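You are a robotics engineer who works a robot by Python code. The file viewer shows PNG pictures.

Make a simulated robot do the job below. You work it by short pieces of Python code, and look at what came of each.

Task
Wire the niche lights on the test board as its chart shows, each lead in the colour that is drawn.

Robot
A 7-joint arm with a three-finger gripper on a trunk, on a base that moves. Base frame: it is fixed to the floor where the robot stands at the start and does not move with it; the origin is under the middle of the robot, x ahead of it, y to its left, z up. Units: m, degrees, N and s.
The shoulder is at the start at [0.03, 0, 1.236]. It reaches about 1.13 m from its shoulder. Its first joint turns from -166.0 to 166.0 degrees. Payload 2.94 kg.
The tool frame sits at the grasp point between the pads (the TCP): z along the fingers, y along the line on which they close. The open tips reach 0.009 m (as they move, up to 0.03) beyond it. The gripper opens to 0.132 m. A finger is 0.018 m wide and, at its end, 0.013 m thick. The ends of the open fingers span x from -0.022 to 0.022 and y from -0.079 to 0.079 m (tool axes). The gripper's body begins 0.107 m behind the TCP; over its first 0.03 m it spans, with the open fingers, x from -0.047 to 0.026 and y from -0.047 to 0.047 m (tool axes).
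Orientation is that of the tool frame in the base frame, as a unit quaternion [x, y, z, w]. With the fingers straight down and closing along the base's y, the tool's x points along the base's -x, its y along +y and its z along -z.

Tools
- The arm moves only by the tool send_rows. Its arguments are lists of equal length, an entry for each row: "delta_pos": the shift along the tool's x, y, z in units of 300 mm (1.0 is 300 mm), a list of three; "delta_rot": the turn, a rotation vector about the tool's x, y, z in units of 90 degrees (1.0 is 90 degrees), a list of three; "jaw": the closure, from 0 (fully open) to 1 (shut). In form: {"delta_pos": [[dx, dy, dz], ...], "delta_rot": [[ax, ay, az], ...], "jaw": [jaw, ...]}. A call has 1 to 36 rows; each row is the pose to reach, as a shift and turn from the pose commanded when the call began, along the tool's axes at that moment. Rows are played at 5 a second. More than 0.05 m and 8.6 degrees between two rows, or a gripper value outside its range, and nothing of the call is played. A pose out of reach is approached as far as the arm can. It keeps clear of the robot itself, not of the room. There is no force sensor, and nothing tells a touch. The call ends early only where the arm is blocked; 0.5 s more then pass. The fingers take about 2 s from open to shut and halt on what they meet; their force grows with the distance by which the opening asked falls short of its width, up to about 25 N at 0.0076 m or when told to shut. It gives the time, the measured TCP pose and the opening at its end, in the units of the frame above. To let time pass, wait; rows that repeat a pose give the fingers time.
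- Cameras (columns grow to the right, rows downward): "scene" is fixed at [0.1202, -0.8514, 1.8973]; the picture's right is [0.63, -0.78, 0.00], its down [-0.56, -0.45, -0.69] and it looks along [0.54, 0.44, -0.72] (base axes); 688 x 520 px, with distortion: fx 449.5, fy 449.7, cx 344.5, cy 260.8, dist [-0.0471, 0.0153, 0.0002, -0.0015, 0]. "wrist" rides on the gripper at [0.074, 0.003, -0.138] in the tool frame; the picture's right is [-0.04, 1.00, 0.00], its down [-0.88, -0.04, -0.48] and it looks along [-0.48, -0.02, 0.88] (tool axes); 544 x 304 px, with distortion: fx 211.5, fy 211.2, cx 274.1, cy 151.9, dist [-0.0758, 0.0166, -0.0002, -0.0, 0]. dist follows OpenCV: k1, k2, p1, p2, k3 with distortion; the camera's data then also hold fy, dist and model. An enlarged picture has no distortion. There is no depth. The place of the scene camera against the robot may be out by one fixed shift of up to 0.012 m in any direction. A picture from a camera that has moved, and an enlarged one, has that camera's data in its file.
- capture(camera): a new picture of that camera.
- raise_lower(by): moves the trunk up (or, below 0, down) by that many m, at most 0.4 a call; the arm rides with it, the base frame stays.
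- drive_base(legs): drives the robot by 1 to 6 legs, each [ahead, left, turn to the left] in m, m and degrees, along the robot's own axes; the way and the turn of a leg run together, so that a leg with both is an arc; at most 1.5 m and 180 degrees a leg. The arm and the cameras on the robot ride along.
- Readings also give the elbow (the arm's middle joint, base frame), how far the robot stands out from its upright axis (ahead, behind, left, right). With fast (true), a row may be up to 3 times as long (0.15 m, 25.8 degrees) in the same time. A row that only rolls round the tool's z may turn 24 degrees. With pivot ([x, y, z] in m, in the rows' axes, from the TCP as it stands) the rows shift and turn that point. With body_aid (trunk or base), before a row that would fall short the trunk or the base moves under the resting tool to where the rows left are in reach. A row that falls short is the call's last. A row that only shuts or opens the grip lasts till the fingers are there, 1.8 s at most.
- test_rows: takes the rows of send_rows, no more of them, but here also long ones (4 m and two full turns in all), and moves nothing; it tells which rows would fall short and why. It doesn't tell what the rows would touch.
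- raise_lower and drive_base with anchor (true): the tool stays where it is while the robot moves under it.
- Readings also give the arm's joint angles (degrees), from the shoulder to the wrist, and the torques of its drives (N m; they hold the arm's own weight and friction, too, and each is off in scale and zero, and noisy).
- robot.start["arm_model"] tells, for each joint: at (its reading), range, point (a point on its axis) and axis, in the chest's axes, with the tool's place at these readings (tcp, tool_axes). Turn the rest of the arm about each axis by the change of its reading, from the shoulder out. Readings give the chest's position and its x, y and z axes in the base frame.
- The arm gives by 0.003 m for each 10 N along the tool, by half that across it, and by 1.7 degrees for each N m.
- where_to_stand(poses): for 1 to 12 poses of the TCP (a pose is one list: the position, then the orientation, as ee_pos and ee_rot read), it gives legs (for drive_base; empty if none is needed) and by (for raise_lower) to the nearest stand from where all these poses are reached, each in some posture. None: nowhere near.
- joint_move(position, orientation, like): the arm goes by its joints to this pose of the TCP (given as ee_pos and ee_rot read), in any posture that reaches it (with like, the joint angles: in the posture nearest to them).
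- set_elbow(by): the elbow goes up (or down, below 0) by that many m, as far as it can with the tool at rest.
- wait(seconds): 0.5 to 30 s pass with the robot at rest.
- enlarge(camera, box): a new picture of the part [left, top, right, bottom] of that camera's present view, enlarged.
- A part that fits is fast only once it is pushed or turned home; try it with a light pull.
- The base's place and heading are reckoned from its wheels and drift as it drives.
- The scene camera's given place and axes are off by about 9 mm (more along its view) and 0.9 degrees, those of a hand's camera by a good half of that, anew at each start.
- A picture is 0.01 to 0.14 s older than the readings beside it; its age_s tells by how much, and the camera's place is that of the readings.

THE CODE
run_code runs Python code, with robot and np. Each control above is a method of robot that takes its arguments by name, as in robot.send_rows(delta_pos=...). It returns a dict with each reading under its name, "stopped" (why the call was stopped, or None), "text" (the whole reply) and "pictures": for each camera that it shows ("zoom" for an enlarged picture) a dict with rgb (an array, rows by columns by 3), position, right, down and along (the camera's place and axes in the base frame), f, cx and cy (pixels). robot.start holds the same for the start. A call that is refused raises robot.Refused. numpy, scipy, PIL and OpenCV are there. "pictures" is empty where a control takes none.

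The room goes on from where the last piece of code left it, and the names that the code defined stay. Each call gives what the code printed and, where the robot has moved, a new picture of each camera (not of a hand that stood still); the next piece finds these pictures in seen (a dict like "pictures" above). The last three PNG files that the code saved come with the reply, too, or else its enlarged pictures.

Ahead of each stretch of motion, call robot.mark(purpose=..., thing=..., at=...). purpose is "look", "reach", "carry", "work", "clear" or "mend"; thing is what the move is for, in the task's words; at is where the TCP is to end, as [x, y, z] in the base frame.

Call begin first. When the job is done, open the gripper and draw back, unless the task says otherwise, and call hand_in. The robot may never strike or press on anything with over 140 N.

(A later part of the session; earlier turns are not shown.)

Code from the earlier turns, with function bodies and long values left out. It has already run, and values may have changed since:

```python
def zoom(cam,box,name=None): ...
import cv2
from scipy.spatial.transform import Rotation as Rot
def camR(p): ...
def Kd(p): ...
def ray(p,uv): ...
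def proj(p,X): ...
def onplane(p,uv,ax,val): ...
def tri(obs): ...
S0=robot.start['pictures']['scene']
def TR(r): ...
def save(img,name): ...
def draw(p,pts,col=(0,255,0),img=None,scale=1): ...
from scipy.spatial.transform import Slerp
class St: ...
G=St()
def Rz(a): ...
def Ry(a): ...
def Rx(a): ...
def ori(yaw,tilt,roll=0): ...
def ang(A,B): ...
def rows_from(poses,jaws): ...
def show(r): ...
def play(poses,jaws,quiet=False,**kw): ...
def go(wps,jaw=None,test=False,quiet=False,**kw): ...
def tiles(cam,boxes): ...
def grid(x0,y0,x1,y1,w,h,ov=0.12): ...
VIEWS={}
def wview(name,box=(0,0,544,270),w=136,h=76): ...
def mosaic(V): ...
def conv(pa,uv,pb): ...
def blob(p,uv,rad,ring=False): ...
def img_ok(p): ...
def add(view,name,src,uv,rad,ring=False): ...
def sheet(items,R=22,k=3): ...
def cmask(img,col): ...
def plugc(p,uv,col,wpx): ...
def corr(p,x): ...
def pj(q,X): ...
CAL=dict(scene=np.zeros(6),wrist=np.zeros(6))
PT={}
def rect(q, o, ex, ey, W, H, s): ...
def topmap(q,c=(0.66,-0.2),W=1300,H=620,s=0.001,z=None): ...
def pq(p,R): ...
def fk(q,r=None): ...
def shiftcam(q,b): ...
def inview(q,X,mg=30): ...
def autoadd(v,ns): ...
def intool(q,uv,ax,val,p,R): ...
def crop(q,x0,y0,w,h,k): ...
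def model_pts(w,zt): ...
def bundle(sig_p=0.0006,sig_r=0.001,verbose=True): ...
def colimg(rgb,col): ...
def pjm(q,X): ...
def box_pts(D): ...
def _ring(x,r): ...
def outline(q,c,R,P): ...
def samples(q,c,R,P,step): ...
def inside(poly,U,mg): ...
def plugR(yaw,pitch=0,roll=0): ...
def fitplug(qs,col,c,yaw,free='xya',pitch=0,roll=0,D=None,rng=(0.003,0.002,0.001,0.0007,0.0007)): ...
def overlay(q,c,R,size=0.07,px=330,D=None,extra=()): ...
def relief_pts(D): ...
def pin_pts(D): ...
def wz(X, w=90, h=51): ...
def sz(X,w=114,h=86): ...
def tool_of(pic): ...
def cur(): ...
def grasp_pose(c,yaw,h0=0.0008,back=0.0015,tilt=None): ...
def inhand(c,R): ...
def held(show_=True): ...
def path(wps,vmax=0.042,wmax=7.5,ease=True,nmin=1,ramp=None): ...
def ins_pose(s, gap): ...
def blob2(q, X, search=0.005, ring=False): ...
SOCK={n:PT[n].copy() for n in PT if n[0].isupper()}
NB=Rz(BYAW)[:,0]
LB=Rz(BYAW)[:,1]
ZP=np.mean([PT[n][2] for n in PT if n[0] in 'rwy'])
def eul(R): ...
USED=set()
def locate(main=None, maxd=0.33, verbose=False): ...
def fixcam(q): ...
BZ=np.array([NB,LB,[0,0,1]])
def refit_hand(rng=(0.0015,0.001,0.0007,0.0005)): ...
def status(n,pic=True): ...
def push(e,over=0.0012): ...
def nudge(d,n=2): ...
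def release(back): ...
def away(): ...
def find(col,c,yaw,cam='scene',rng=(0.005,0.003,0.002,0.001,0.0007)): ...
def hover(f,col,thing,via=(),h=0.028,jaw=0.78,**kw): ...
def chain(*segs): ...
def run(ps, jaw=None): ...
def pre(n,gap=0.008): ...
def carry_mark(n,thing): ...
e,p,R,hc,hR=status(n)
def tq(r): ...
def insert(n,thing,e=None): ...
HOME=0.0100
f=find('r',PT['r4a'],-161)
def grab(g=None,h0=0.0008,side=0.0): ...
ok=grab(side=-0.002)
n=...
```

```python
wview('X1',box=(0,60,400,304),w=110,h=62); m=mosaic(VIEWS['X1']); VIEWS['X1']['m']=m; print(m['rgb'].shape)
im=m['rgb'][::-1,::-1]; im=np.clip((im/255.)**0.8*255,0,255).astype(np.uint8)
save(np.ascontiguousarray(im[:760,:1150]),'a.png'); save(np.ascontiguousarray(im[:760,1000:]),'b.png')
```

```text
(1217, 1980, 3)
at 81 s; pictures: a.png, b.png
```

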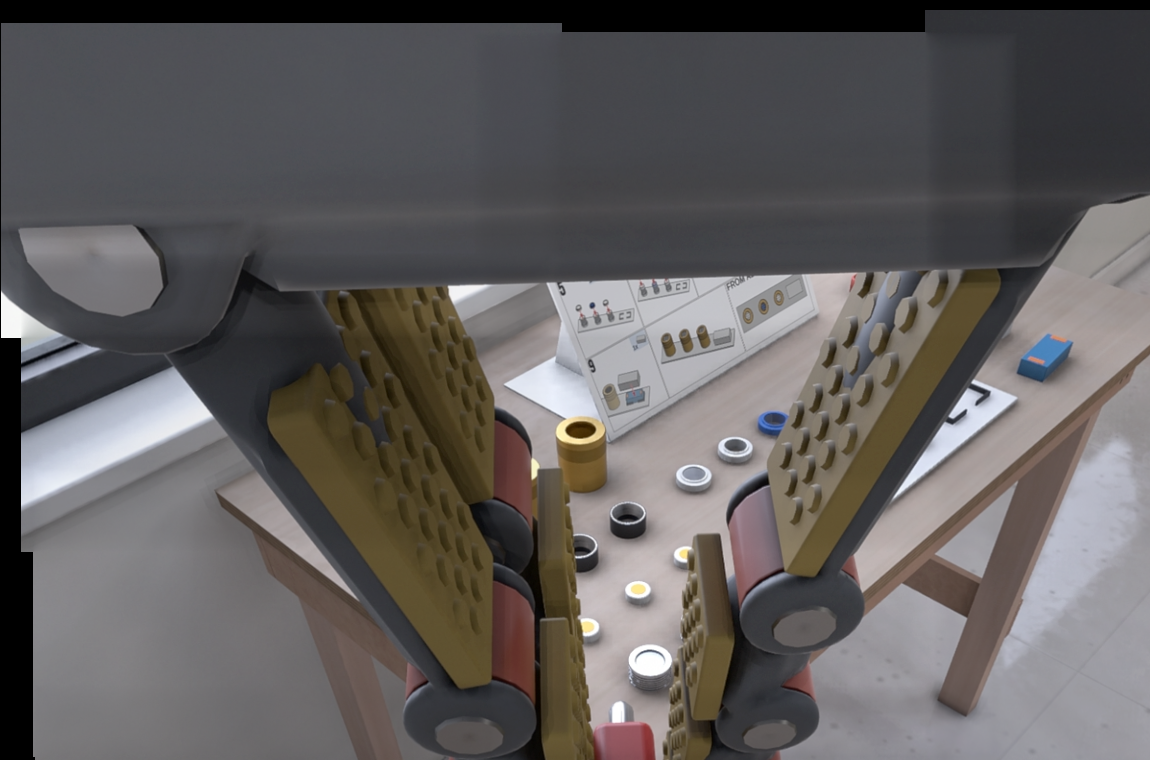

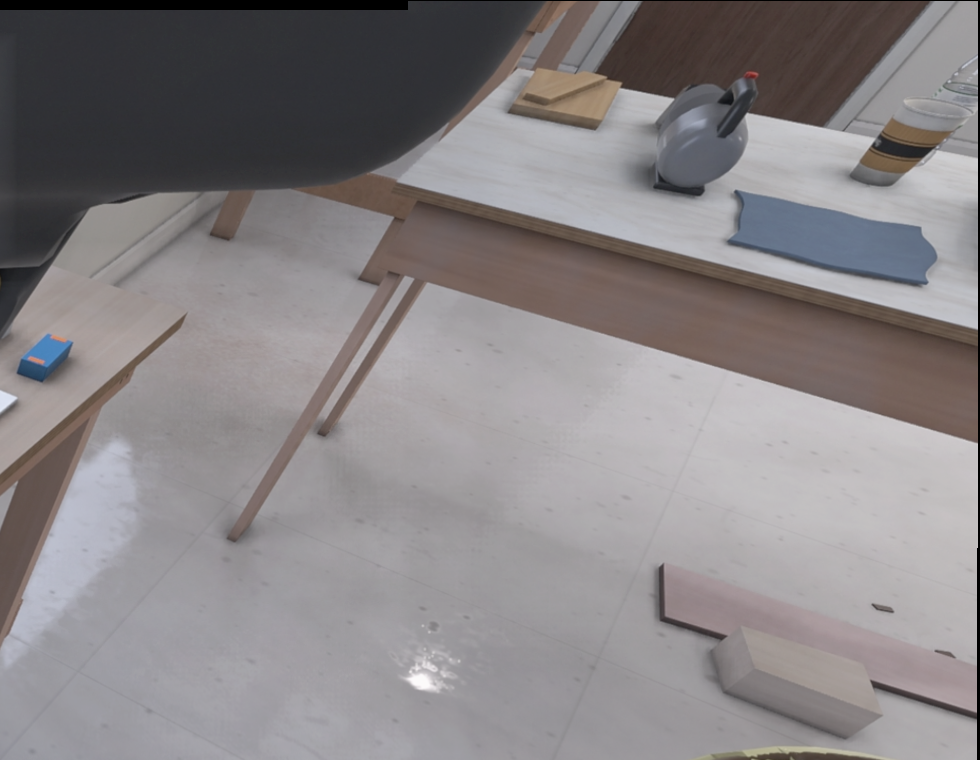

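```python
iR=ins_pose(SOCK[n],0)[1]
r=run(chain(([([0.64,-0.60,1.39],ori(-98,10))],dict(vmax=0.03,wmax=6,ramp=(3,3)))))
wview('X2',box=(0,100,544,304),w=136,h=76); m=mosaic(VIEWS['X2']); im=np.clip((m['rgb'][::-1,::-1]/255.)**0.8*255,0,255).astype(np.uint8); save(cv2.resize(im,None,fx=.65,fy=.65,interpolation=cv2.INTER_AREA),'b.png')
ps=chain(([([0.765,-0.405,1.385],iR)],dict(vmax=0.03,wmax=7,ramp=(6.5,6.5))),
         ([([0.76,-0.405,1.335],iR),([0.635,-0.42,1.19],iR),([0.64,-0.48,1.05],iR)]+pre(n),dict(vmax=0.03,ramp=(2,4))))
r=run(ps)
e,p,R,hc,hR=status(n)
```

```text
t 83.5 pos [0.6401, -0.6026, 1.3921] w 0.0133 q [37.0, 26.0, 6.8, 55.5, -8.3, 86.4, 61.3] stop None
t 96.7 pos [0.7519, -0.5096, 0.934] w 0.0133 q [30.5, 39.1, 28.3, 66.8, 7.2, 36.4, -30.0] stop None
BSIN tip in,left,up mm [-7.66 -0.81  2.39] yaw -1.0 pitch 0.3 slip [-0.05 -0.09  0.01] fit 0.08 ['BS2', 'BS3', 'BSIN', 'SEIN', 'SEOUT'] cmd-act [-0.2  0.3 -2.2]
at 97 s; pictures: scene, wrist, b.png, a.png
```

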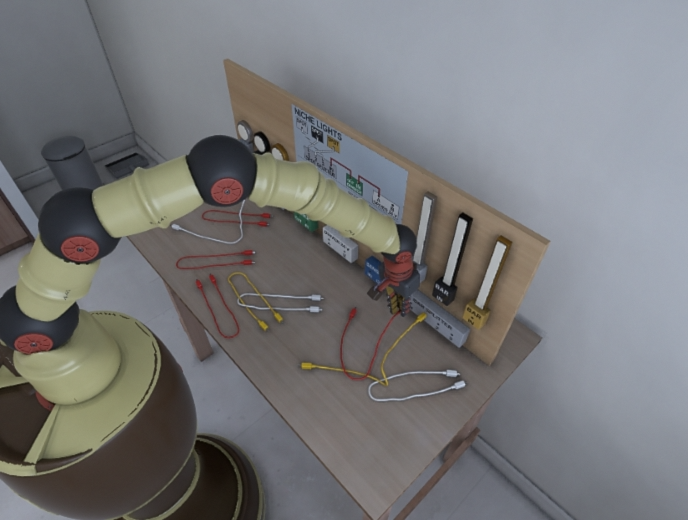

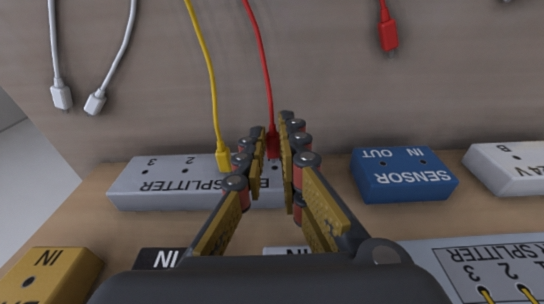

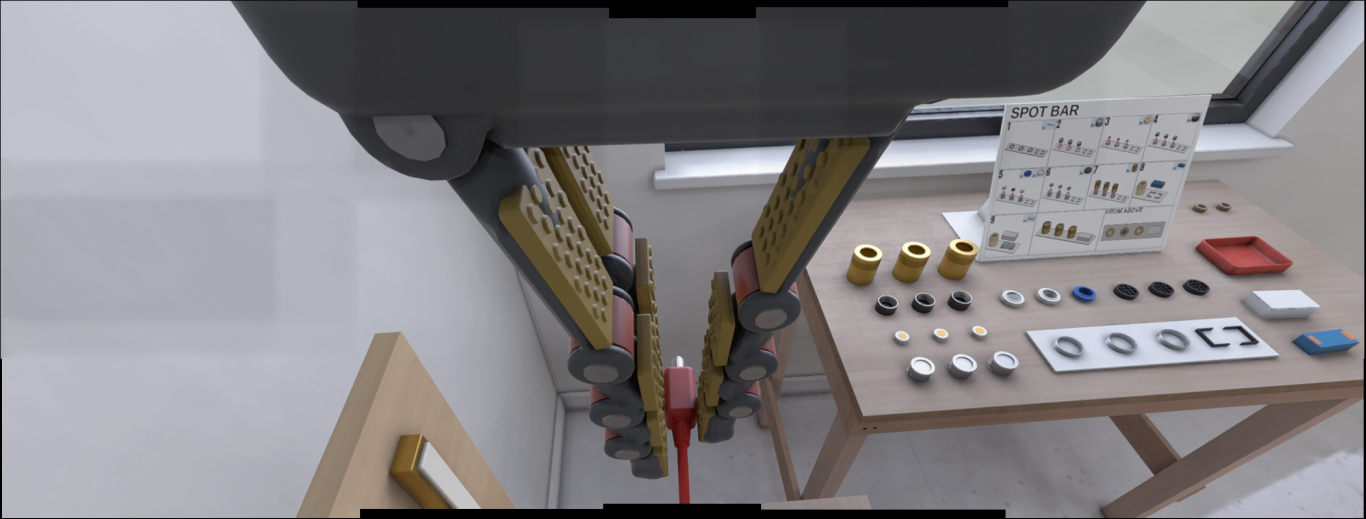

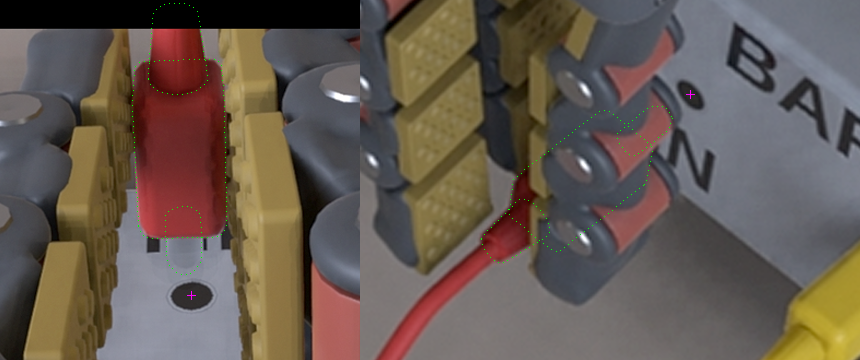

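```python
def pre(n,gap=0.006):
    ip,iR=ins_pose(SOCK[n],gap); ip=ip+BZ.T@np.array([-0.0012,0.0008 if SOCK[n][1]>-0.2 else 0.0003,-0.0015]); return [(ip-NB*0.025+[0,0,0.008],iR),(ip,iR)]
ok=insert('BSIN','red plug into BAR SPLITTER IN',e)
def px2t(uv): return onplane(corr(S0,CAL['scene']),uv,2,ZP)
def smap(box,name='b.png',c=None,W=900,H=560,s=0.0007):
    # sharp map from above out of the scene camera
    V=dict(tiles=tiles('scene',grid(*box,114,86))); m=corr(mosaic(V),CAL['scene']); G.sm=m
    c=px2t(((box[0]+box[2])/2,(box[1]+box[3])/2)) if c is None else c
    save(topmap(m,c=c[:2],W=W,H=H,s=s),name); return m
print(px2t((352,314)))
f=find('r',px2t((353,313)),15)
save(overlay(f['q'],f['c'],f['R'],px=300),'b.png')
```

```text
BSIN tip in,left,up mm [-1.37 -0.21 -0.1 ] yaw -1.0 pitch 0.2 slip [-0.04 -0.09  0.01] fit 0.08 ['BS2', 'BS3', 'BSIN', 'SEIN', 'SEOUT'] cmd-act [-1.3  0.4 -2.2]
BSIN tip in,left,up mm [10.12 -0.22 -0.91] yaw -1.4 pitch -0.3 slip [-0.46 -0.12  0.08] fit 0.08 ['BS2', 'BS3', 'SEIN', 'SEOUT'] cmd-act [ 2.2  0.4 -1.5]
BSIN tip in,left,up mm [10.15 -0.22 -0.82] yaw -1.3 pitch 0.5 slip [-0.46 -0.12  0.09] fit 0.08 ['BS2', 'BS3', 'SEIN', 'SEOUT'] cmd-act [-4.2  0.4 -1.1]
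torques free/push/pull [-0.08, -0.3] [0.73, -2.1] [-0.32, 1.25] HOLDS
[ 0.6959 -0.3949  0.8555]
scene r [ 0.7015 -0.3934  0.8555] yaw 19.6 err 0.11
at 100 s; pictures: scene, wrist, a.png, b.png
```

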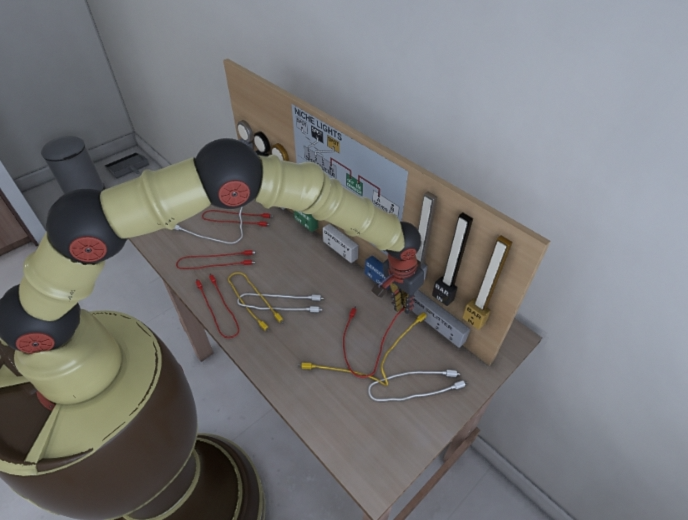

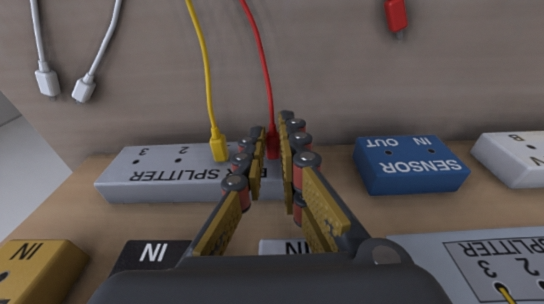

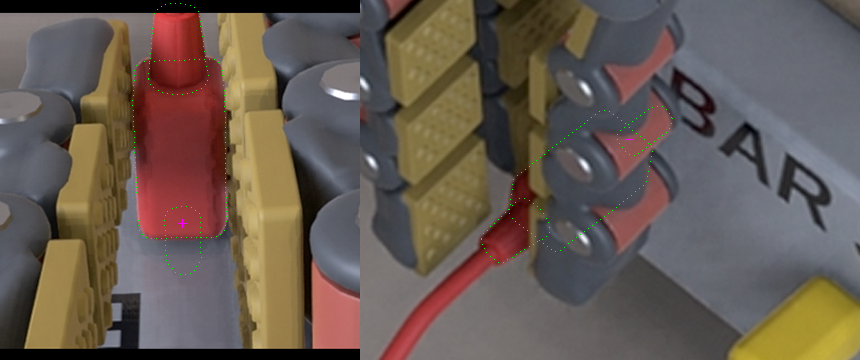

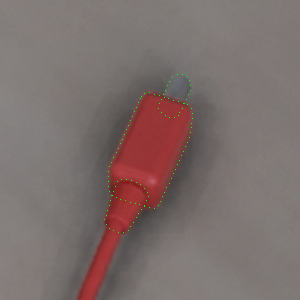

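```python
robot.mark(purpose='work',thing='press red plug home in BAR SPLITTER IN',at=G.p.tolist())
nudge(0.0105,4); e,p,R,hc,hR=status('BSIN'); print('depth',(e[0]+0.88*e[2])*1000)
c,Rp=p+R@hc,R@hR; q=fixcam(wz(c)); y,pi,ro=eul(Rp)
f2=fitplug([q],'r',c,y,'xyzap',pitch=pi,roll=ro,rng=(0.001,0.0007,0.0005)); print(BZ@(f2['c']-SOCK['BSIN'])*1000,f2['pitch'],f2['err'])
```

```text
nudge 0.0105 torques [-0.33, -38.48, -30.35, -18.96, 1.01, -3.25, 0.03] w 0.0133
BSIN tip in,left,up mm [10.61 -0.25 -0.72] yaw -1.0 pitch -0.6 slip [-0.38 -0.1   0.06] fit 0.08 ['BS2', 'BS3', 'SEIN', 'SEOUT'] cmd-act [ 5.2  0.8 -2. ]
depth 9.982058649949897
[-12.2605   0.1742  -0.5809] -0.4859578786021983 0.08215492125656595
at 101 s; pictures: scene, wrist, a.png
```

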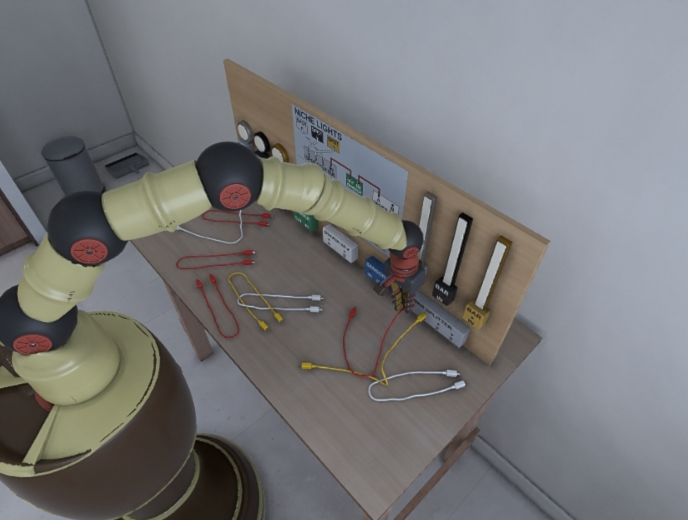

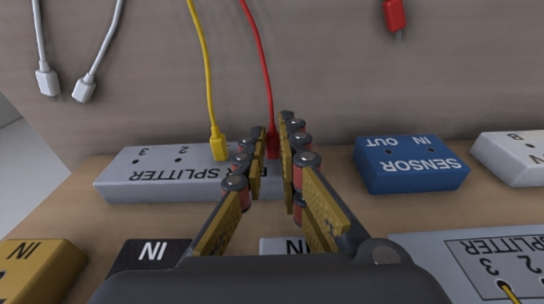

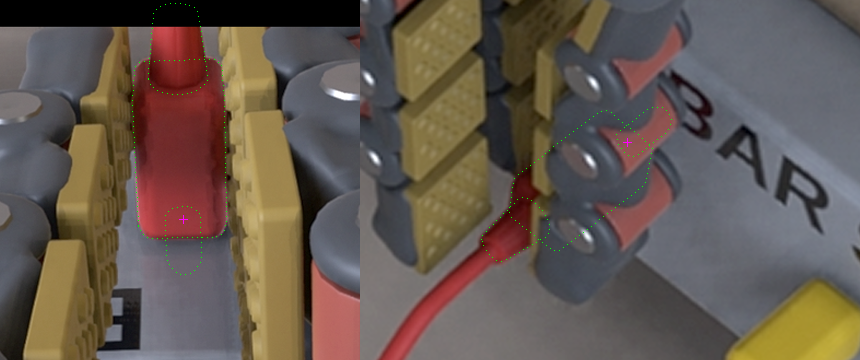

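```python
def depth(e): return e[0]+0.88*e[2]
def insert(n,thing,e=None):
    robot.mark(purpose='work',thing='press '+thing,at=ins_pose(SOCK[n],-HOME)[0].tolist())
    if e is None: e=status(n,False)[0]
    for it in range(2):
        if np.hypot(e[1],e[2])<0.0009: break
        d=-(LB*e[1]+np.array([0,0,e[2]]))+NB*max(-0.003-e[0],0)
        play([(G.p+d*0.6,G.R),(G.p+d,G.R)],[G.jaw]*2,quiet=True); e=status(n,False)[0]
    t0=tq(G.last); lat=-(LB*e[1]+np.array([0,0,e[2]])); over=0.0068; d=HOME+over-e[0]; p0_=G.p.copy()
    s=list(np.arange(min(0.002,max(-e[0]-0.001,0.0005)),d-0.001,0.0028))+[d]
    r=play([(p0_+lat+NB*x,G.R) for x in s],[G.jaw]*len(s),quiet=True); USED.add(n); t1=tq(r)
    e1=status(n,False)[0]
    if 0.008<depth(e1)<0.0098 and not r['stopped']:
        r=nudge(0.003); over+=0.003; t1=tq(r); e1=status(n,False)[0]
    if depth(e1)<0.0097 or r['stopped']:
        status(n); print('NOT HOME',depth(e1),t0,t1); return False
    robot.mark(purpose='work',thing='light pull on '+thing,at=G.p.tolist())
    p0_=G.p.copy(); r=play([(p0_-NB*(over+0.0026)*a,G.R) for a in (0.4,0.8,1)],[G.jaw]*3,quiet=True); t2=tq(r)
    e2=status(n)[0]; ok=depth(e2)>depth(e1)-0.00025
    print('depth %.2f -> %.2f'%(depth(e1)*1000,depth(e2)*1000),'torques free/push/pull',t0,t1,t2,'HOLDS' if ok else 'CAME BACK'); return ok
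release(-0.007)
g=hover(f,'r','free plug of the red lead',via=away())
```

```text
t 105.1 pos [0.6886, -0.3994, 0.9127] w 0.029 q [26.0, 27.6, 37.2, 80.4, 15.5, 28.3, -58.6] stop None
wrist r [ 0.7016 -0.3933  0.8555] yaw 19.4 err 0.14
 free z 0.8570 roll -0.3 err 0.09
at 105 s; pictures: scene, wrist, a.png
```

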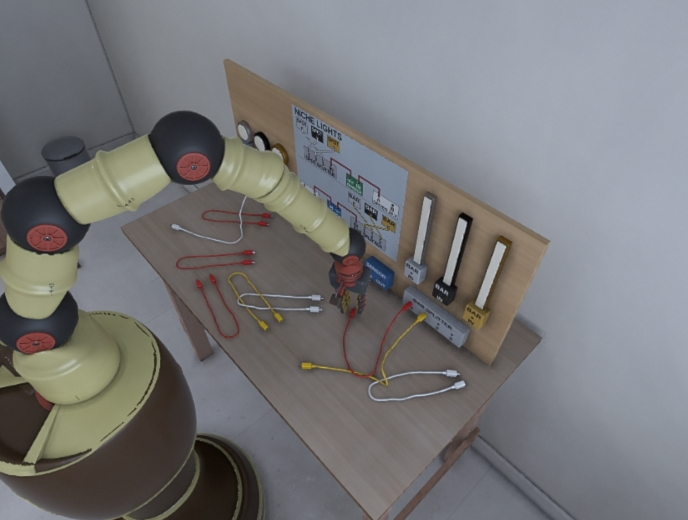

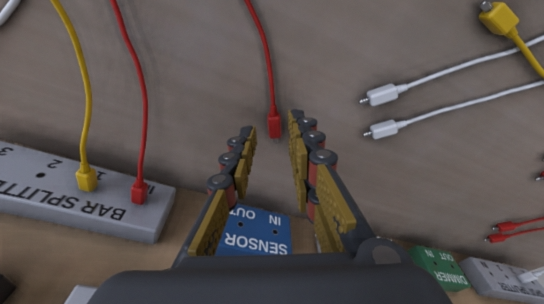

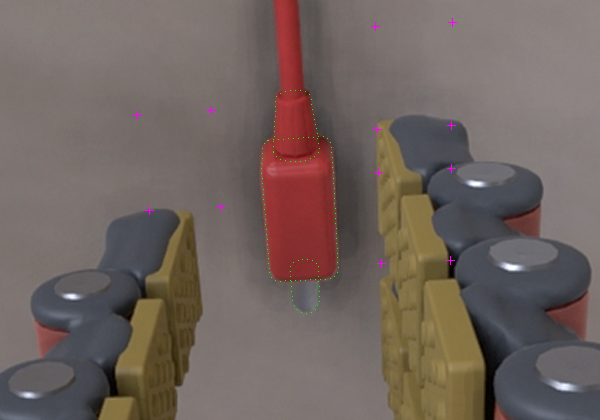

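```python
ok=grab()
if ok:
    n='SEOUT'; carry_mark(n,'red lead to SENSOR OUT')
    r=go([(G.p+[0.004,0,0.035],G.R)]+pre(n),vmax=0.03,wmax=6,ramp=(2,3))
    e,p,R,hc,hR=status(n,False)
    if np.linalg.norm(hc-G.hc)<0.0006 and np.hypot(e[1],e[2])<0.004 and n in G.nloc: ok=insert(n,'red plug into SENSOR OUT',e)
```

```text
t 107.3 pos [0.6854, -0.3992, 0.8816] w 0.0132 q [26.2, 29.8, 38.7, 79.4, 16.9, 25.4, -60.3] stop None
plug below TCP mm [-26.5 -27.1 -28.3 -26.8]
in hand [-12.5  -0.1  29.6] dyaw -1.4 err 0.08 w 0.0132
t 109.5 pos [0.7691, -0.3994, 0.931] w 0.0132 q [21.5, 34.6, 30.8, 72.8, 5.2, 31.5, -20.3] stop None
SEOUT tip in,left,up mm [-3.07 -1.66  1.08] yaw 0.0 pitch 0.3 slip [-0.06 -0.02  0.01] fit 0.08 ['BS2', 'DRA', 'DRB', 'SEOUT'] cmd-act [-3.9  2.  -2.3]
SEOUT tip in,left,up mm [-4.56  0.3  -0.94] yaw 0.1 pitch 0.3 slip [-0.01 -0.02  0.  ] fit 0.08 ['BS2', 'DRA', 'DRB', 'SEOUT'] cmd-act [-2.4  1.7 -1.4]
SEOUT tip in,left,up mm [-3.4   0.03  0.18] yaw 0.1 pitch 0.3 slip [-0.04 -0.02  0.01] fit 0.08 ['BS2', 'DRA', 'DRB', 'SEOUT'] cmd-act [-2.   1.7 -1.6]
SEOUT tip in,left,up mm [10.04 -0.3   0.21] yaw -0.7 pitch -0.4 slip [ 0.1  -0.12 -0.02] fit 0.07 ['BS2', 'BS3', 'DRA', 'DRB'] cmd-act [ 4.3  1.5 -2.3]
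SEOUT tip in,left,up mm [ 9.96 -0.17  0.29] yaw -0.7 pitch 0.5 slip [ 0.08 -0.11 -0.02] fit 0.07 ['BS2', 'BS3', 'DRA', 'DRB'] cmd-act [-4.6  1.3 -1.8]
depth 10.22 -> 10.21 torques free/push/pull [-0.11, -0.48] [0.48, -3.36] [-0.17, 1.35] HOLDS
at 114 s; pictures: scene, wrist, a.png
```

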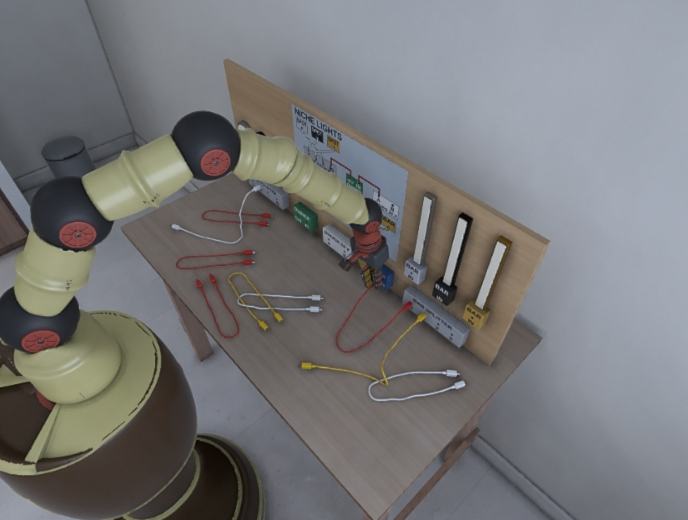

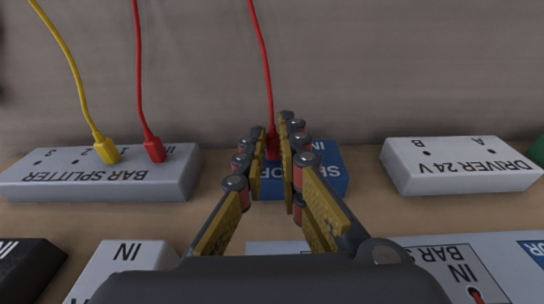

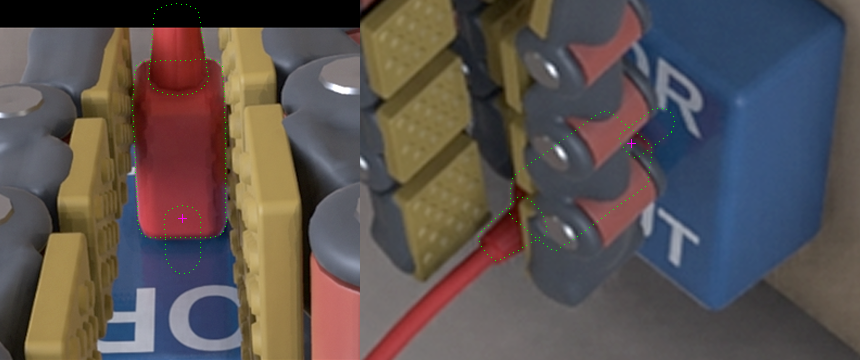

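```python
m=smap([285,310,480,425],'a.png',W=900,H=600,s=0.0006)
```

```text
at 114 s; pictures: a.png
```

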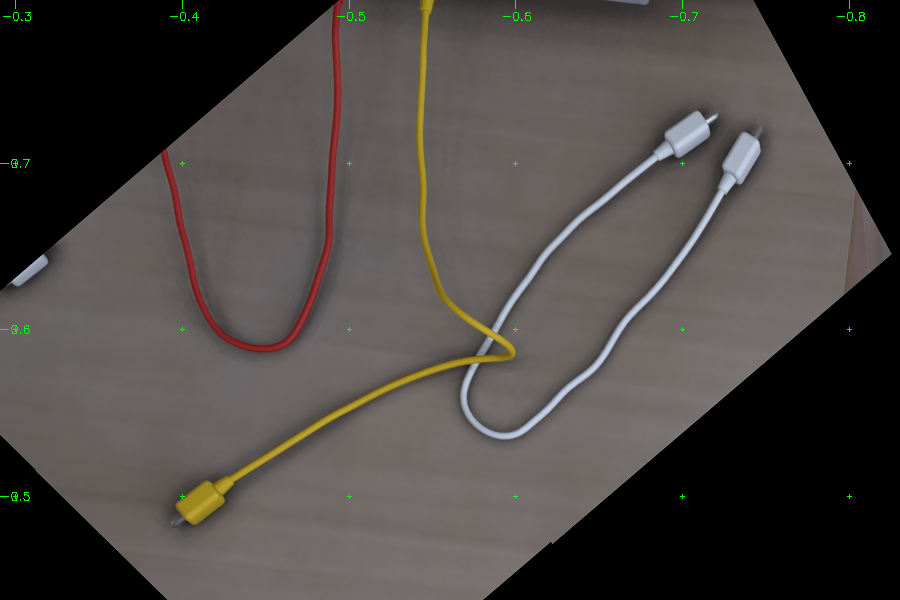

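```python
ZB=dict(r=0.0006,y=0.0003,w=0.0010)
def hover(f,col,thing,via=(),h=0.028,jaw=0.78,**kw):
    gp,gR=grasp_pose(f['c'],f['yaw']); G.col=col
    robot.mark(purpose='reach',thing=thing,at=gp.tolist())
    r=run(path(list(via)+[(gp+[0,0,h+0.035],gR),(gp+[0,0,h],gR)],**kw),jaw=jaw)
    g=find(col,f['c'],f['yaw'],'wrist'); G.f=g
    g2=fitplug([g['q']],col,g['c'],g['yaw'],'xyzao',rng=(0.001,0.0007,0.0005)); g['zs']=g2['c'][2]; g['roll2']=g2['roll']
    p,_=cur(); pl,_=locate(maxd=0.4); zl=ZP-(pl[2]-p[2]) if len(G.nloc)>=2 else ZP
    z=0.6*(g['zs']-ZB[col])+0.4*zl
    print(' size z %.4f roll %.1f err %.2f; table z by sockets %.4f'%(g['zs'],g2['roll'],g2['err'],zl),len(G.nloc),'use %.4f'%z)
    o=g['q']['position']; g['c']=o+(g['c']-o)*(z-o[2])/(g['c'][2]-o[2]); g['ok']=abs(g['zs']-ZB[col]-zl)<0.002 and abs(g2['roll'])<4 and g2['err']<0.16
    w=0.132*(1-jaw); gp,gR=grasp_pose(g['c'],g['yaw']); ex=[gp+gR@np.array(v) for ww in (w,w+0.026) for v in model_pts(ww,0.03).values()]
    q=wz(g['c'],150,84); save(overlay(q,g['c'],g['R'],px=600,size=0.11,extra=ex)[90:510],'a.png')
    return g
def grab(g=None,h0=0.0008):
    g=G.f if g is None else g
    gp,gR=grasp_pose(g['c'],g['yaw'],h0=h0); p,_=cur(); tgt=G.p+(gp-p)
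    p0_=G.p.copy(); d=tgt-p0_; sl=Slerp([0,1],Rot.from_matrix([G.R,gR]))
    ps=[(p0_+np.r_[d[:2]*a,d[2]*b],sl(a).as_matrix()) for a,b in ((0.6,0.25),(1,0.58),(1,0.85),(1,1),(1,1),(1,1))]
    r=play(ps,[G.jaw]*5+[0.965])
    p,R=cur(); c=g['c']+(p-gp); q=wz(c)
    f=fitplug([q],G.col,c,g['yaw'],'xya',rng=(0.004,0.003,0.002,0.001,0.0007,0.0005)); f2=fitplug([q],G.col,f['c'],f['yaw'],'xyza',rng=(0.001,0.0007,0.0005))
    pl,_=locate(maxd=0.4)
    dz=[ZP-pl[2],f2['c'][2]-p[2],g['c'][2]-gp[2]]; print('plug below TCP mm (table,size,plan)',np.round(np.array(dz)*1000,1),len(G.nloc))
    z=p[2]+np.dot(dz,[0.3,0.15,0.55]); o=q['position']; c=o+(f['c']-o)*(z-o[2])/(f['c'][2]-o[2])
    G.hc,G.hR=inhand(c,f['R']); print('in hand',np.round(G.hc*1000,1),'dyaw %.1f err %.2f'%(f['yaw']-g['yaw'],f['err']),'w',r['gripper_width'])
    save(overlay(q,c,f['R'],px=450,size=0.07)[60:400],'a.png')
    return 0.0115<r['gripper_width']<0.0142 and f['err']<0.2 and abs(f['yaw']-g['yaw'])<4
def pre(n,gap=0.008):
    ip,iR=ins_pose(SOCK[n],gap); ip=ip+BZ.T@np.array([-0.0016,0.0012 if SOCK[n][1]>-0.45 else 0.0004,-0.0017]); return [(ip-NB*0.025+[0,0,0.008],iR),(ip,iR)]
def plug_in(n,thing):
    e,p,R,hc,hR=status(n,False)
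    if np.linalg.norm(hc-G.hc)<0.0008 and np.hypot(e[1],e[2])<0.005 and n in G.nloc: return insert(n,thing,e)
    status(n); print('check first'); return False
f=find('r',PT['r1b'],-60)
release(0.0026)
g=hover(f,'r','red lead',via=away()+[([0.74,-0.1,1.02],ori(-40,10))])
```

```text
scene r [0.788  0.0679 0.8555] yaw -58.4 err 0.14
t 119.7 pos [0.7804, 0.08, 0.9113] w 0.0292 q [-22.6, 41.8, 29.3, 63.2, -14.0, 44.7, 90.8] stop None
wrist r [0.7858 0.0688 0.8555] yaw -58.2 err 0.08
 size z 0.8553 roll -0.7 err 0.09; table z by sockets 0.8533 5 use 0.8541
at 120 s; pictures: scene, wrist, a.png
```

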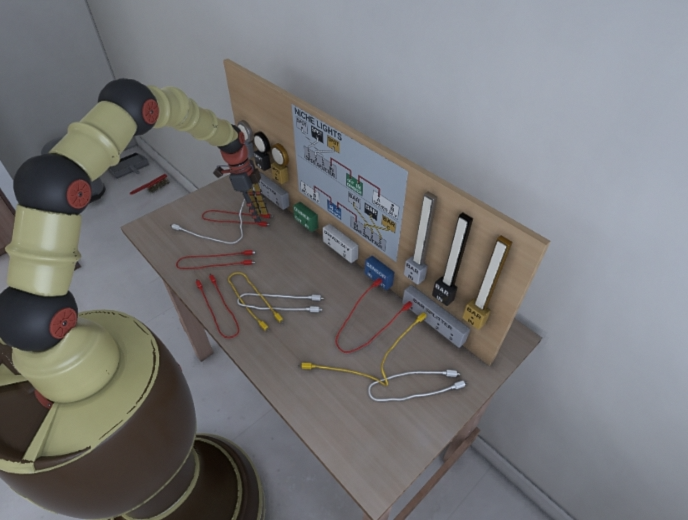

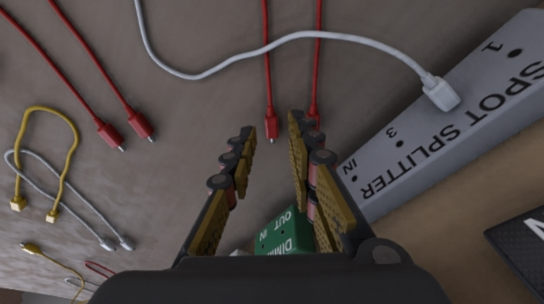

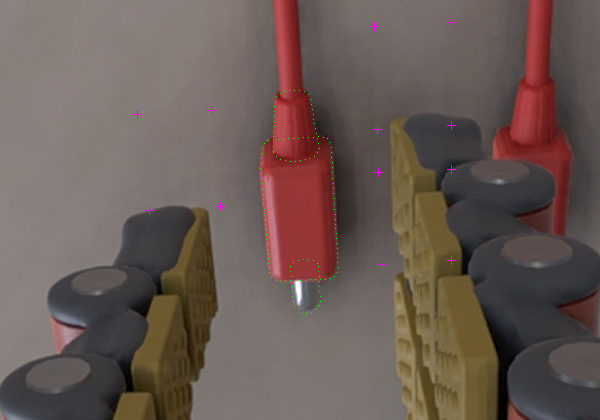

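```python
ok=grab()
if ok:
    n='DIOUT'; carry_mark(n,'red lead to DIMMER OUT')
    r=go([(G.p+[0.003,-0.008,0.025],G.R),([0.785,0.01,0.94],ori(-25,10))]+pre(n),vmax=0.03,wmax=6.5,ramp=(2,3))
    ok=plug_in(n,'red plug into DIMMER OUT')
```

```text
t 121.7 pos [0.7775, 0.0813, 0.8838] w 0.0131 q [-22.8, 43.7, 30.1, 62.5, -14.5, 42.4, 91.7] stop None
plug below TCP mm (table,size,plan) [-29.8 -29.6 -28.3] 2
in hand [-10.3  -0.2  31.2] dyaw -1.4 err 0.08 w 0.0131
t 124.9 pos [0.8093, -0.0278, 0.9304] w 0.0131 q [-11.2, 35.7, 30.2, 71.2, -5.1, 32.9, 20.6] stop None
DIOUT tip in,left,up mm [-8.62 -0.84  0.14] yaw -0.2 pitch 0.2 slip [ 0.04 -0.   -0.01] fit 0.08 ['DRA', 'DRB', 'SS3', 'SSIN', 'DIIN', 'DIOUT'] cmd-act [-0.9  1.8 -1.7]
DIOUT tip in,left,up mm [ 9.91 -0.13  0.38] yaw -0.2 pitch -0.8 slip [ 0.   -0.01 -0.  ] fit 0.07 ['DRA', 'DRB', 'SS1', 'SS3', 'SSIN', 'DIIN'] cmd-act [ 5.5  1.9 -2.7]
DIOUT tip in,left,up mm [ 9.9  -0.14  0.34] yaw -0.4 pitch 0.2 slip [ 0.13 -0.01 -0.02] fit 0.07 ['DRA', 'DRB', 'SS1', 'SS3', 'SSIN', 'DIIN'] cmd-act [-3.5  1.9 -2.1]
depth 10.25 -> 10.20 torques free/push/pull [-0.29, -0.32] [-1.31, -4.71] [-0.4, 0.17] HOLDS
at 128 s; pictures: scene, wrist, a.png
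```

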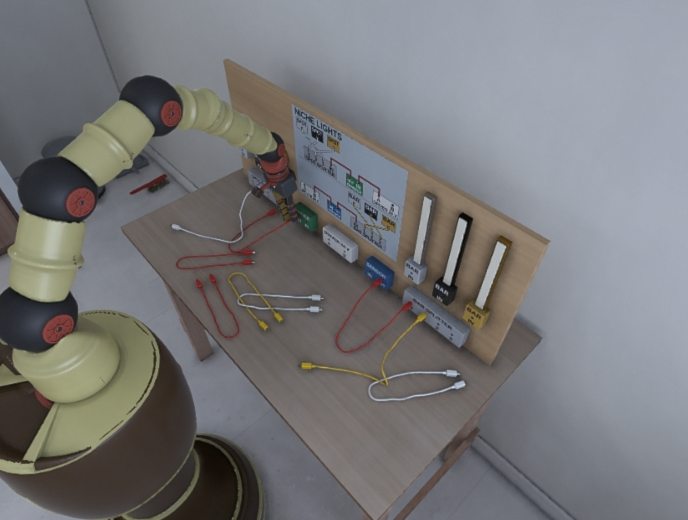

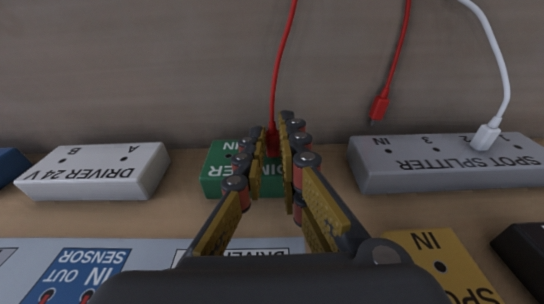

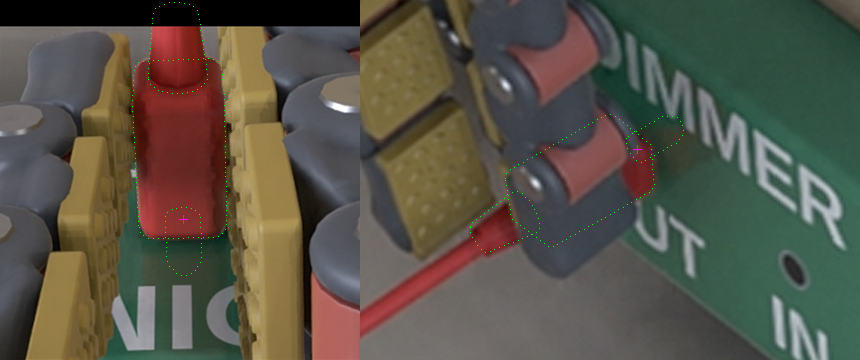

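```python
def w2t(uv): cur(); return onplane(corr(G.wp,CAL['wrist']),uv,2,ZP)
c=w2t((379,108)); d=w2t((374,123))-w2t((389,88)); yaw=np.degrees(np.arctan2(d[1],d[0])); print(c,yaw,(SOCK['SSIN']-c)@NB)
f=find('r',c,yaw,'wrist'); save(overlay(f['q'],f['c'],f['R'],px=300),'a.png')
m=smap([160,180,330,320],'b.png',W=900,H=700,s=0.0007,c=np.array([0.68,0.07]))
```

```text
[0.8476 0.087  0.8555] -13.783616063558414 0.022510409809806137
wrist r [0.8474 0.0866 0.8555] yaw -12.4 err 0.06
at 128 s; pictures: a.png, b.png
```

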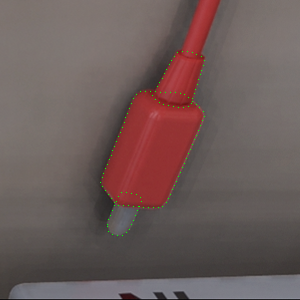

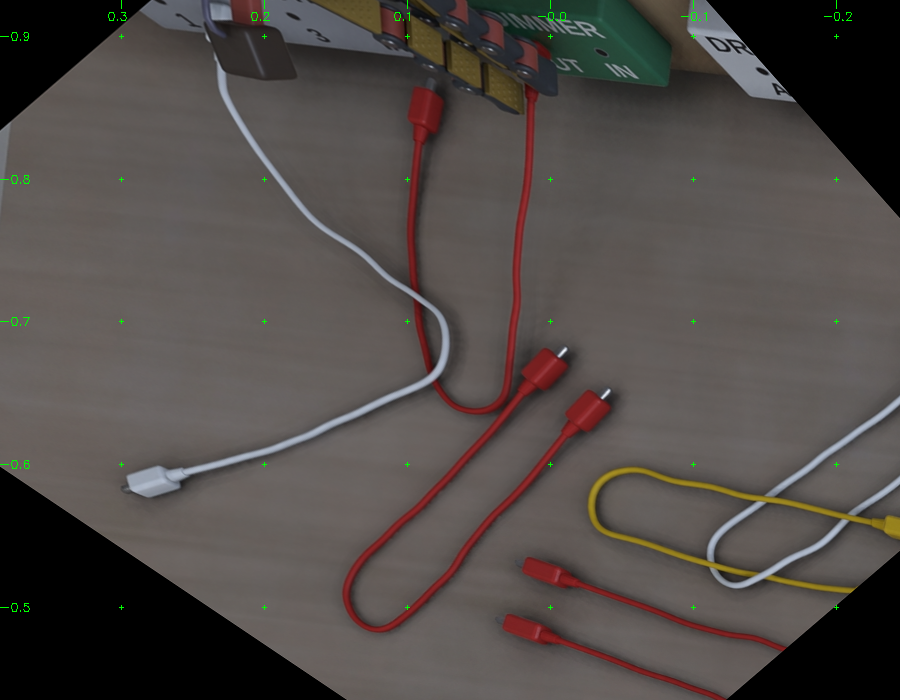

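```python
def hover(f,col,thing,via=(),h=0.028,jaw=0.78,back=0.002,top=0.035,**kw):
    gp,gR=grasp_pose(f['c'],f['yaw']); G.col=col
    robot.mark(purpose='reach',thing=thing,at=gp.tolist())
    hp=gp-NB*back+[0,0,h]
    r=run(path(list(via)+[(hp-NB*back+[0,0,top],gR),(hp,gR)],**kw),jaw=jaw)
    g=find(col,f['c'],f['yaw'],'wrist'); G.f=g
    g2=fitplug([g['q']],col,g['c'],g['yaw'],'xyzao',rng=(0.001,0.0007,0.0005)); g['zs']=g2['c'][2]; g['roll2']=g2['roll']
    p,_=cur(); pl,_=locate(maxd=0.4); zl=ZP-(pl[2]-p[2]) if len(G.nloc)>=2 else ZP
    z=0.6*(g['zs']-ZB[col])+0.4*zl
    print(' size z %.4f roll %.1f err %.2f; table z by sockets %.4f'%(g['zs'],g2['roll'],g2['err'],zl),len(G.nloc),'use %.4f'%z)
    o=g['q']['position']; g['c']=o+(g['c']-o)*(z-o[2])/(g['c'][2]-o[2]); g['ok']=abs(g['zs']-ZB[col]-zl)<0.002 and abs(g2['roll'])<4 and g2['err']<0.16
    w=0.132*(1-jaw); gp,gR=grasp_pose(g['c'],g['yaw']); ex=[gp+gR@np.array(v) for ww in (w,w+0.026) for v in model_pts(ww,0.03).values()]
    q=wz(g['c'],150,84); save(overlay(q,g['c'],g['R'],px=600,size=0.11,extra=ex)[90:510],'a.png')
    return g
release(0.002)
g=hover(f,'r','free plug of the red lead',via=[(G.p-G.R[:,2]*0.028-NB*0.003,G.R),(G.p+np.array([0,0.03,0.04])-NB*0.025,G.R)],back=0.009,top=0.045,vmax=0.03)
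```

```text
t 131.1 pos [0.8239, 0.0889, 0.9148] w 0.0292 q [-20.5, 44.0, 26.8, 62.0, -8.7, 38.6, 39.1] stop None
wrist r [0.8475 0.0881 0.8555] yaw -12.5 err 0.11
 size z 0.8565 roll -0.4 err 0.10; table z by sockets 0.8550 4 use 0.8555
at 131 s; pictures: scene, wrist, a.png
```

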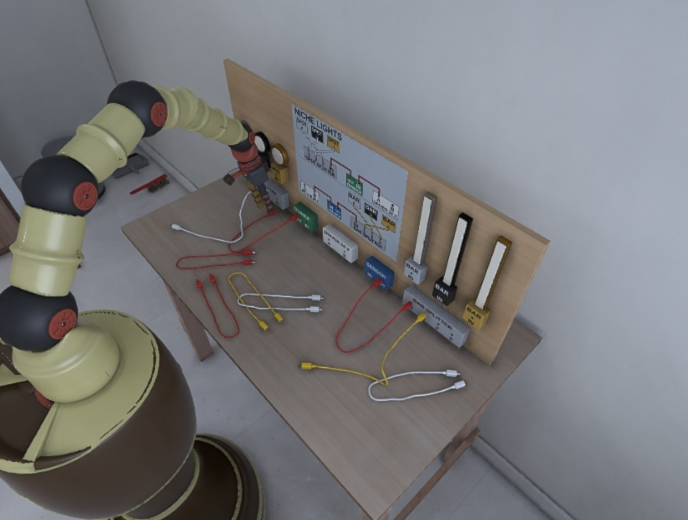

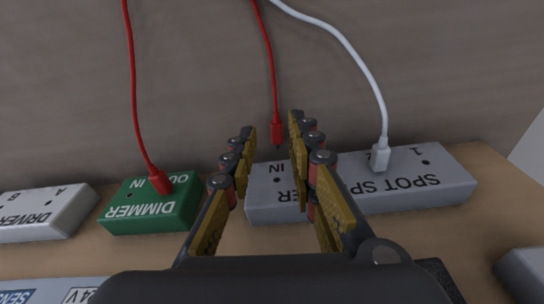

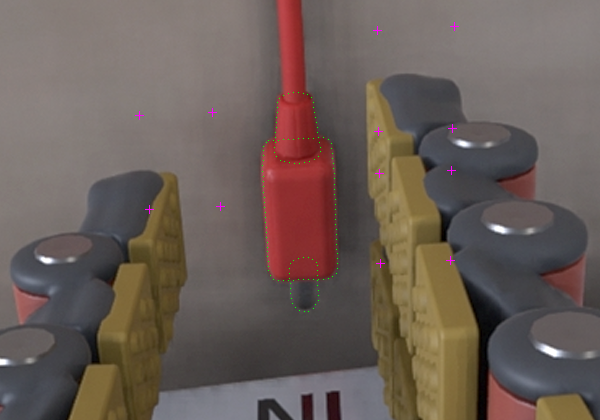

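```python
ok=grab()
if ok:
    n='SSIN'; carry_mark(n,'red lead to SPOT SPLITTER IN'); ip,iR=pre(n)[1]
    r=go([(G.p-NB*0.012+[0,0,0.012],G.R),(ip-NB*0.007+[0,0,-0.006],iR),(ip,iR)],vmax=0.018,wmax=4,ramp=(1.5,2))
    ok=plug_in(n,'red plug into SPOT SPLITTER IN')
```

```text
t 133.4 pos [0.8314, 0.0924, 0.8811] w 0.0131 q [-20.5, 48.3, 26.5, 59.0, -8.9, 37.8, 39.8] stop None
plug below TCP mm (table,size,plan) [-27.3 -27.9 -28.3] 4
in hand [-11.6  -0.2  30.4] dyaw -1.4 err 0.07 w 0.0131
t 135.0 pos [0.8231, 0.0863, 0.9303] w 0.0131 q [-20.0, 42.0, 26.9, 63.6, -7.3, 38.3, 31.0] stop None
SSIN tip in,left,up mm [-7.25 -0.97 -1.02] yaw -0.2 pitch 0.2 slip [-0.02  0.    0.  ] fit 0.08 ['SS1', 'SS3', 'SSIN', 'DIIN'] cmd-act [-2.3  1.9 -0.6]
SSIN tip in,left,up mm [-3.85  0.42  0.42] yaw -0.2 pitch 0.1 slip [-0.02  0.    0.  ] fit 0.07 ['SS1', 'SSIN', 'DIIN'] cmd-act [-1.4  1.5 -1. ]
SSIN tip in,left,up mm [10.61 -0.06 -0.56] yaw -0.2 pitch -0.7 slip [ 0.13  0.01 -0.02] fit 0.07 ['SS1', 'SS3', 'DIIN'] cmd-act [ 4.2  1.5 -1. ]
SSIN tip in,left,up mm [10.65 -0.08 -0.45] yaw -0.2 pitch 0.2 slip [ 0.14  0.02 -0.03] fit 0.07 ['SS1', 'SS3', 'DIIN'] cmd-act [-4.8  1.6 -0.5]
depth 10.12 -> 10.25 torques free/push/pull [-0.43, -0.44] [-1.59, -3.77] [-0.16, 0.46] HOLDS
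at 138 s; pictures: scene, wrist, a.png
```

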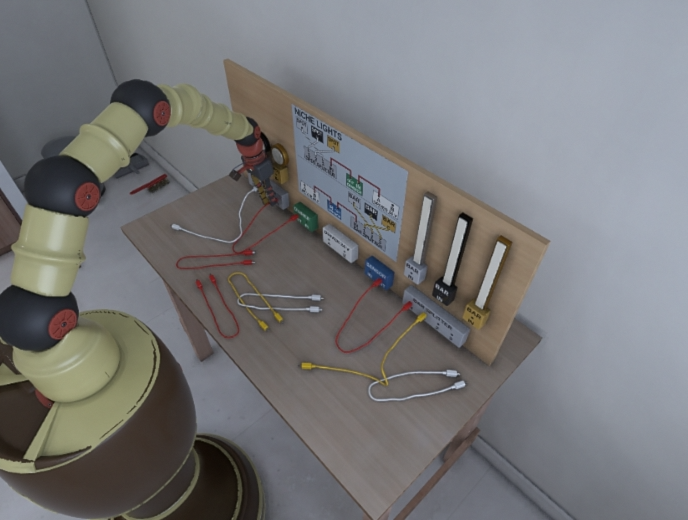

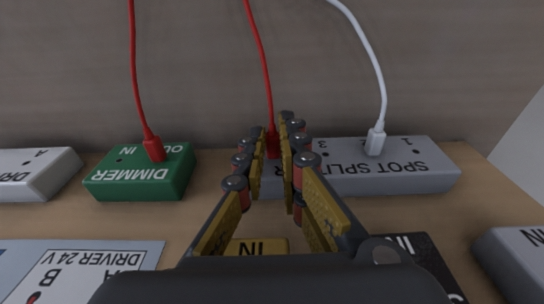

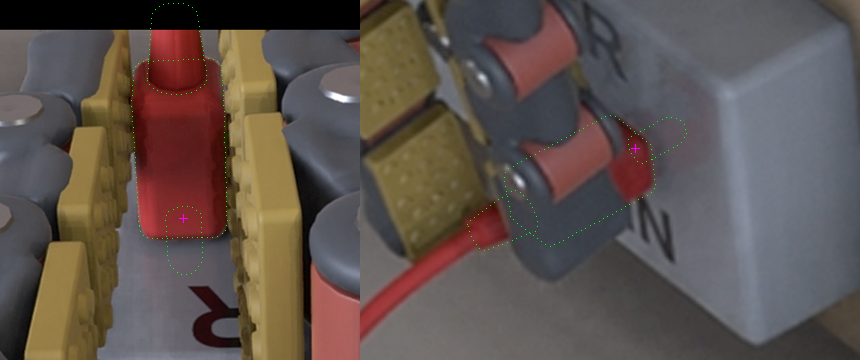

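```python
f=find('w',[0.588,0.278],103)
release(0.0026)
g=hover(f,'w','free plug of the white lead',via=away()+[([0.68,0.19,1.0],ori(50,10))])
```

```text
scene w [0.588  0.2779 0.8555] yaw 106.9 err 0.14
t 143.7 pos [0.5904, 0.2613, 0.9103] w 0.029 q [-36.6, 30.1, 36.4, 76.5, 16.2, 34.5, -83.5] stop None
wrist w [0.5849 0.2796 0.8555] yaw 107.2 err 0.16
 size z 0.8583 roll -0.4 err 0.09; table z by sockets 0.8555 0 use 0.8566
at 144 s; pictures: scene, wrist, a.png
```

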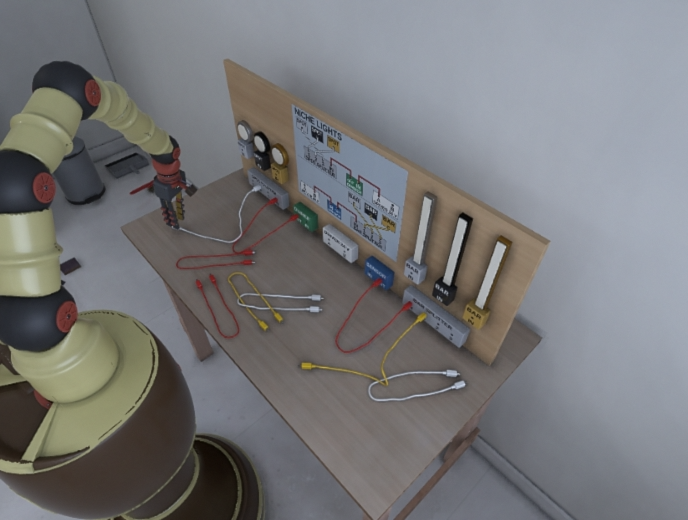

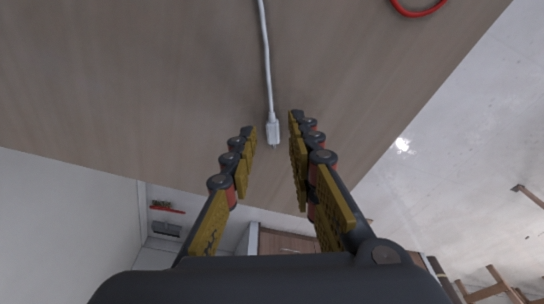

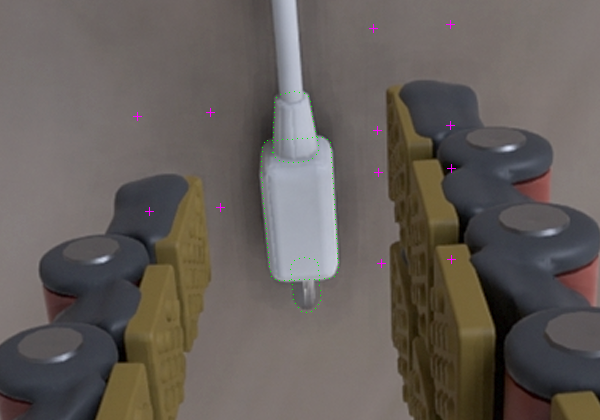

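```python
ZB['w']=0.0025
o=g['q']['position']; g['c']=o+(g['c']-o)*(0.8557-o[2])/(g['c'][2]-o[2])
ok=grab()
if ok:
    n='SG'; carry_mark(n,'white lead to the gold SPOT')
    r=run(path([(G.p+[0.004,-0.004,0.04],G.R),([0.68,0.20,1.02],ori(45,10))]+pre(n),vmax=0.035,wmax=7,ramp=(2,4)))
    e,p,R,hc,hR=status(n)
```

```text
t 145.8 pos [0.5909, 0.2642, 0.8836] w 0.0131 q [-36.8, 32.7, 37.2, 75.0, 17.1, 32.6, -84.7] stop None
plug below TCP mm (table,size,plan) [-28.8 -28.3 -28.3] 0
in hand [-10.2  -0.1  30.6] dyaw -1.0 err 0.08 w 0.0131
t 150.6 pos [0.8202, 0.0708, 1.0413] w 0.0131 q [-18.9, 33.9, 24.1, 66.3, -6.0, 46.6, 28.4] stop None
SG tip in,left,up mm [-7.77  0.1  -0.48] yaw 0.0 pitch 0.1 slip [ 0.14 -0.01 -0.02] fit 0.12 ['SG', 'SK', 'SS3', 'SSi'] cmd-act [-1.9  1.  -1.1]
at 151 s; pictures: scene, wrist, a.png
```

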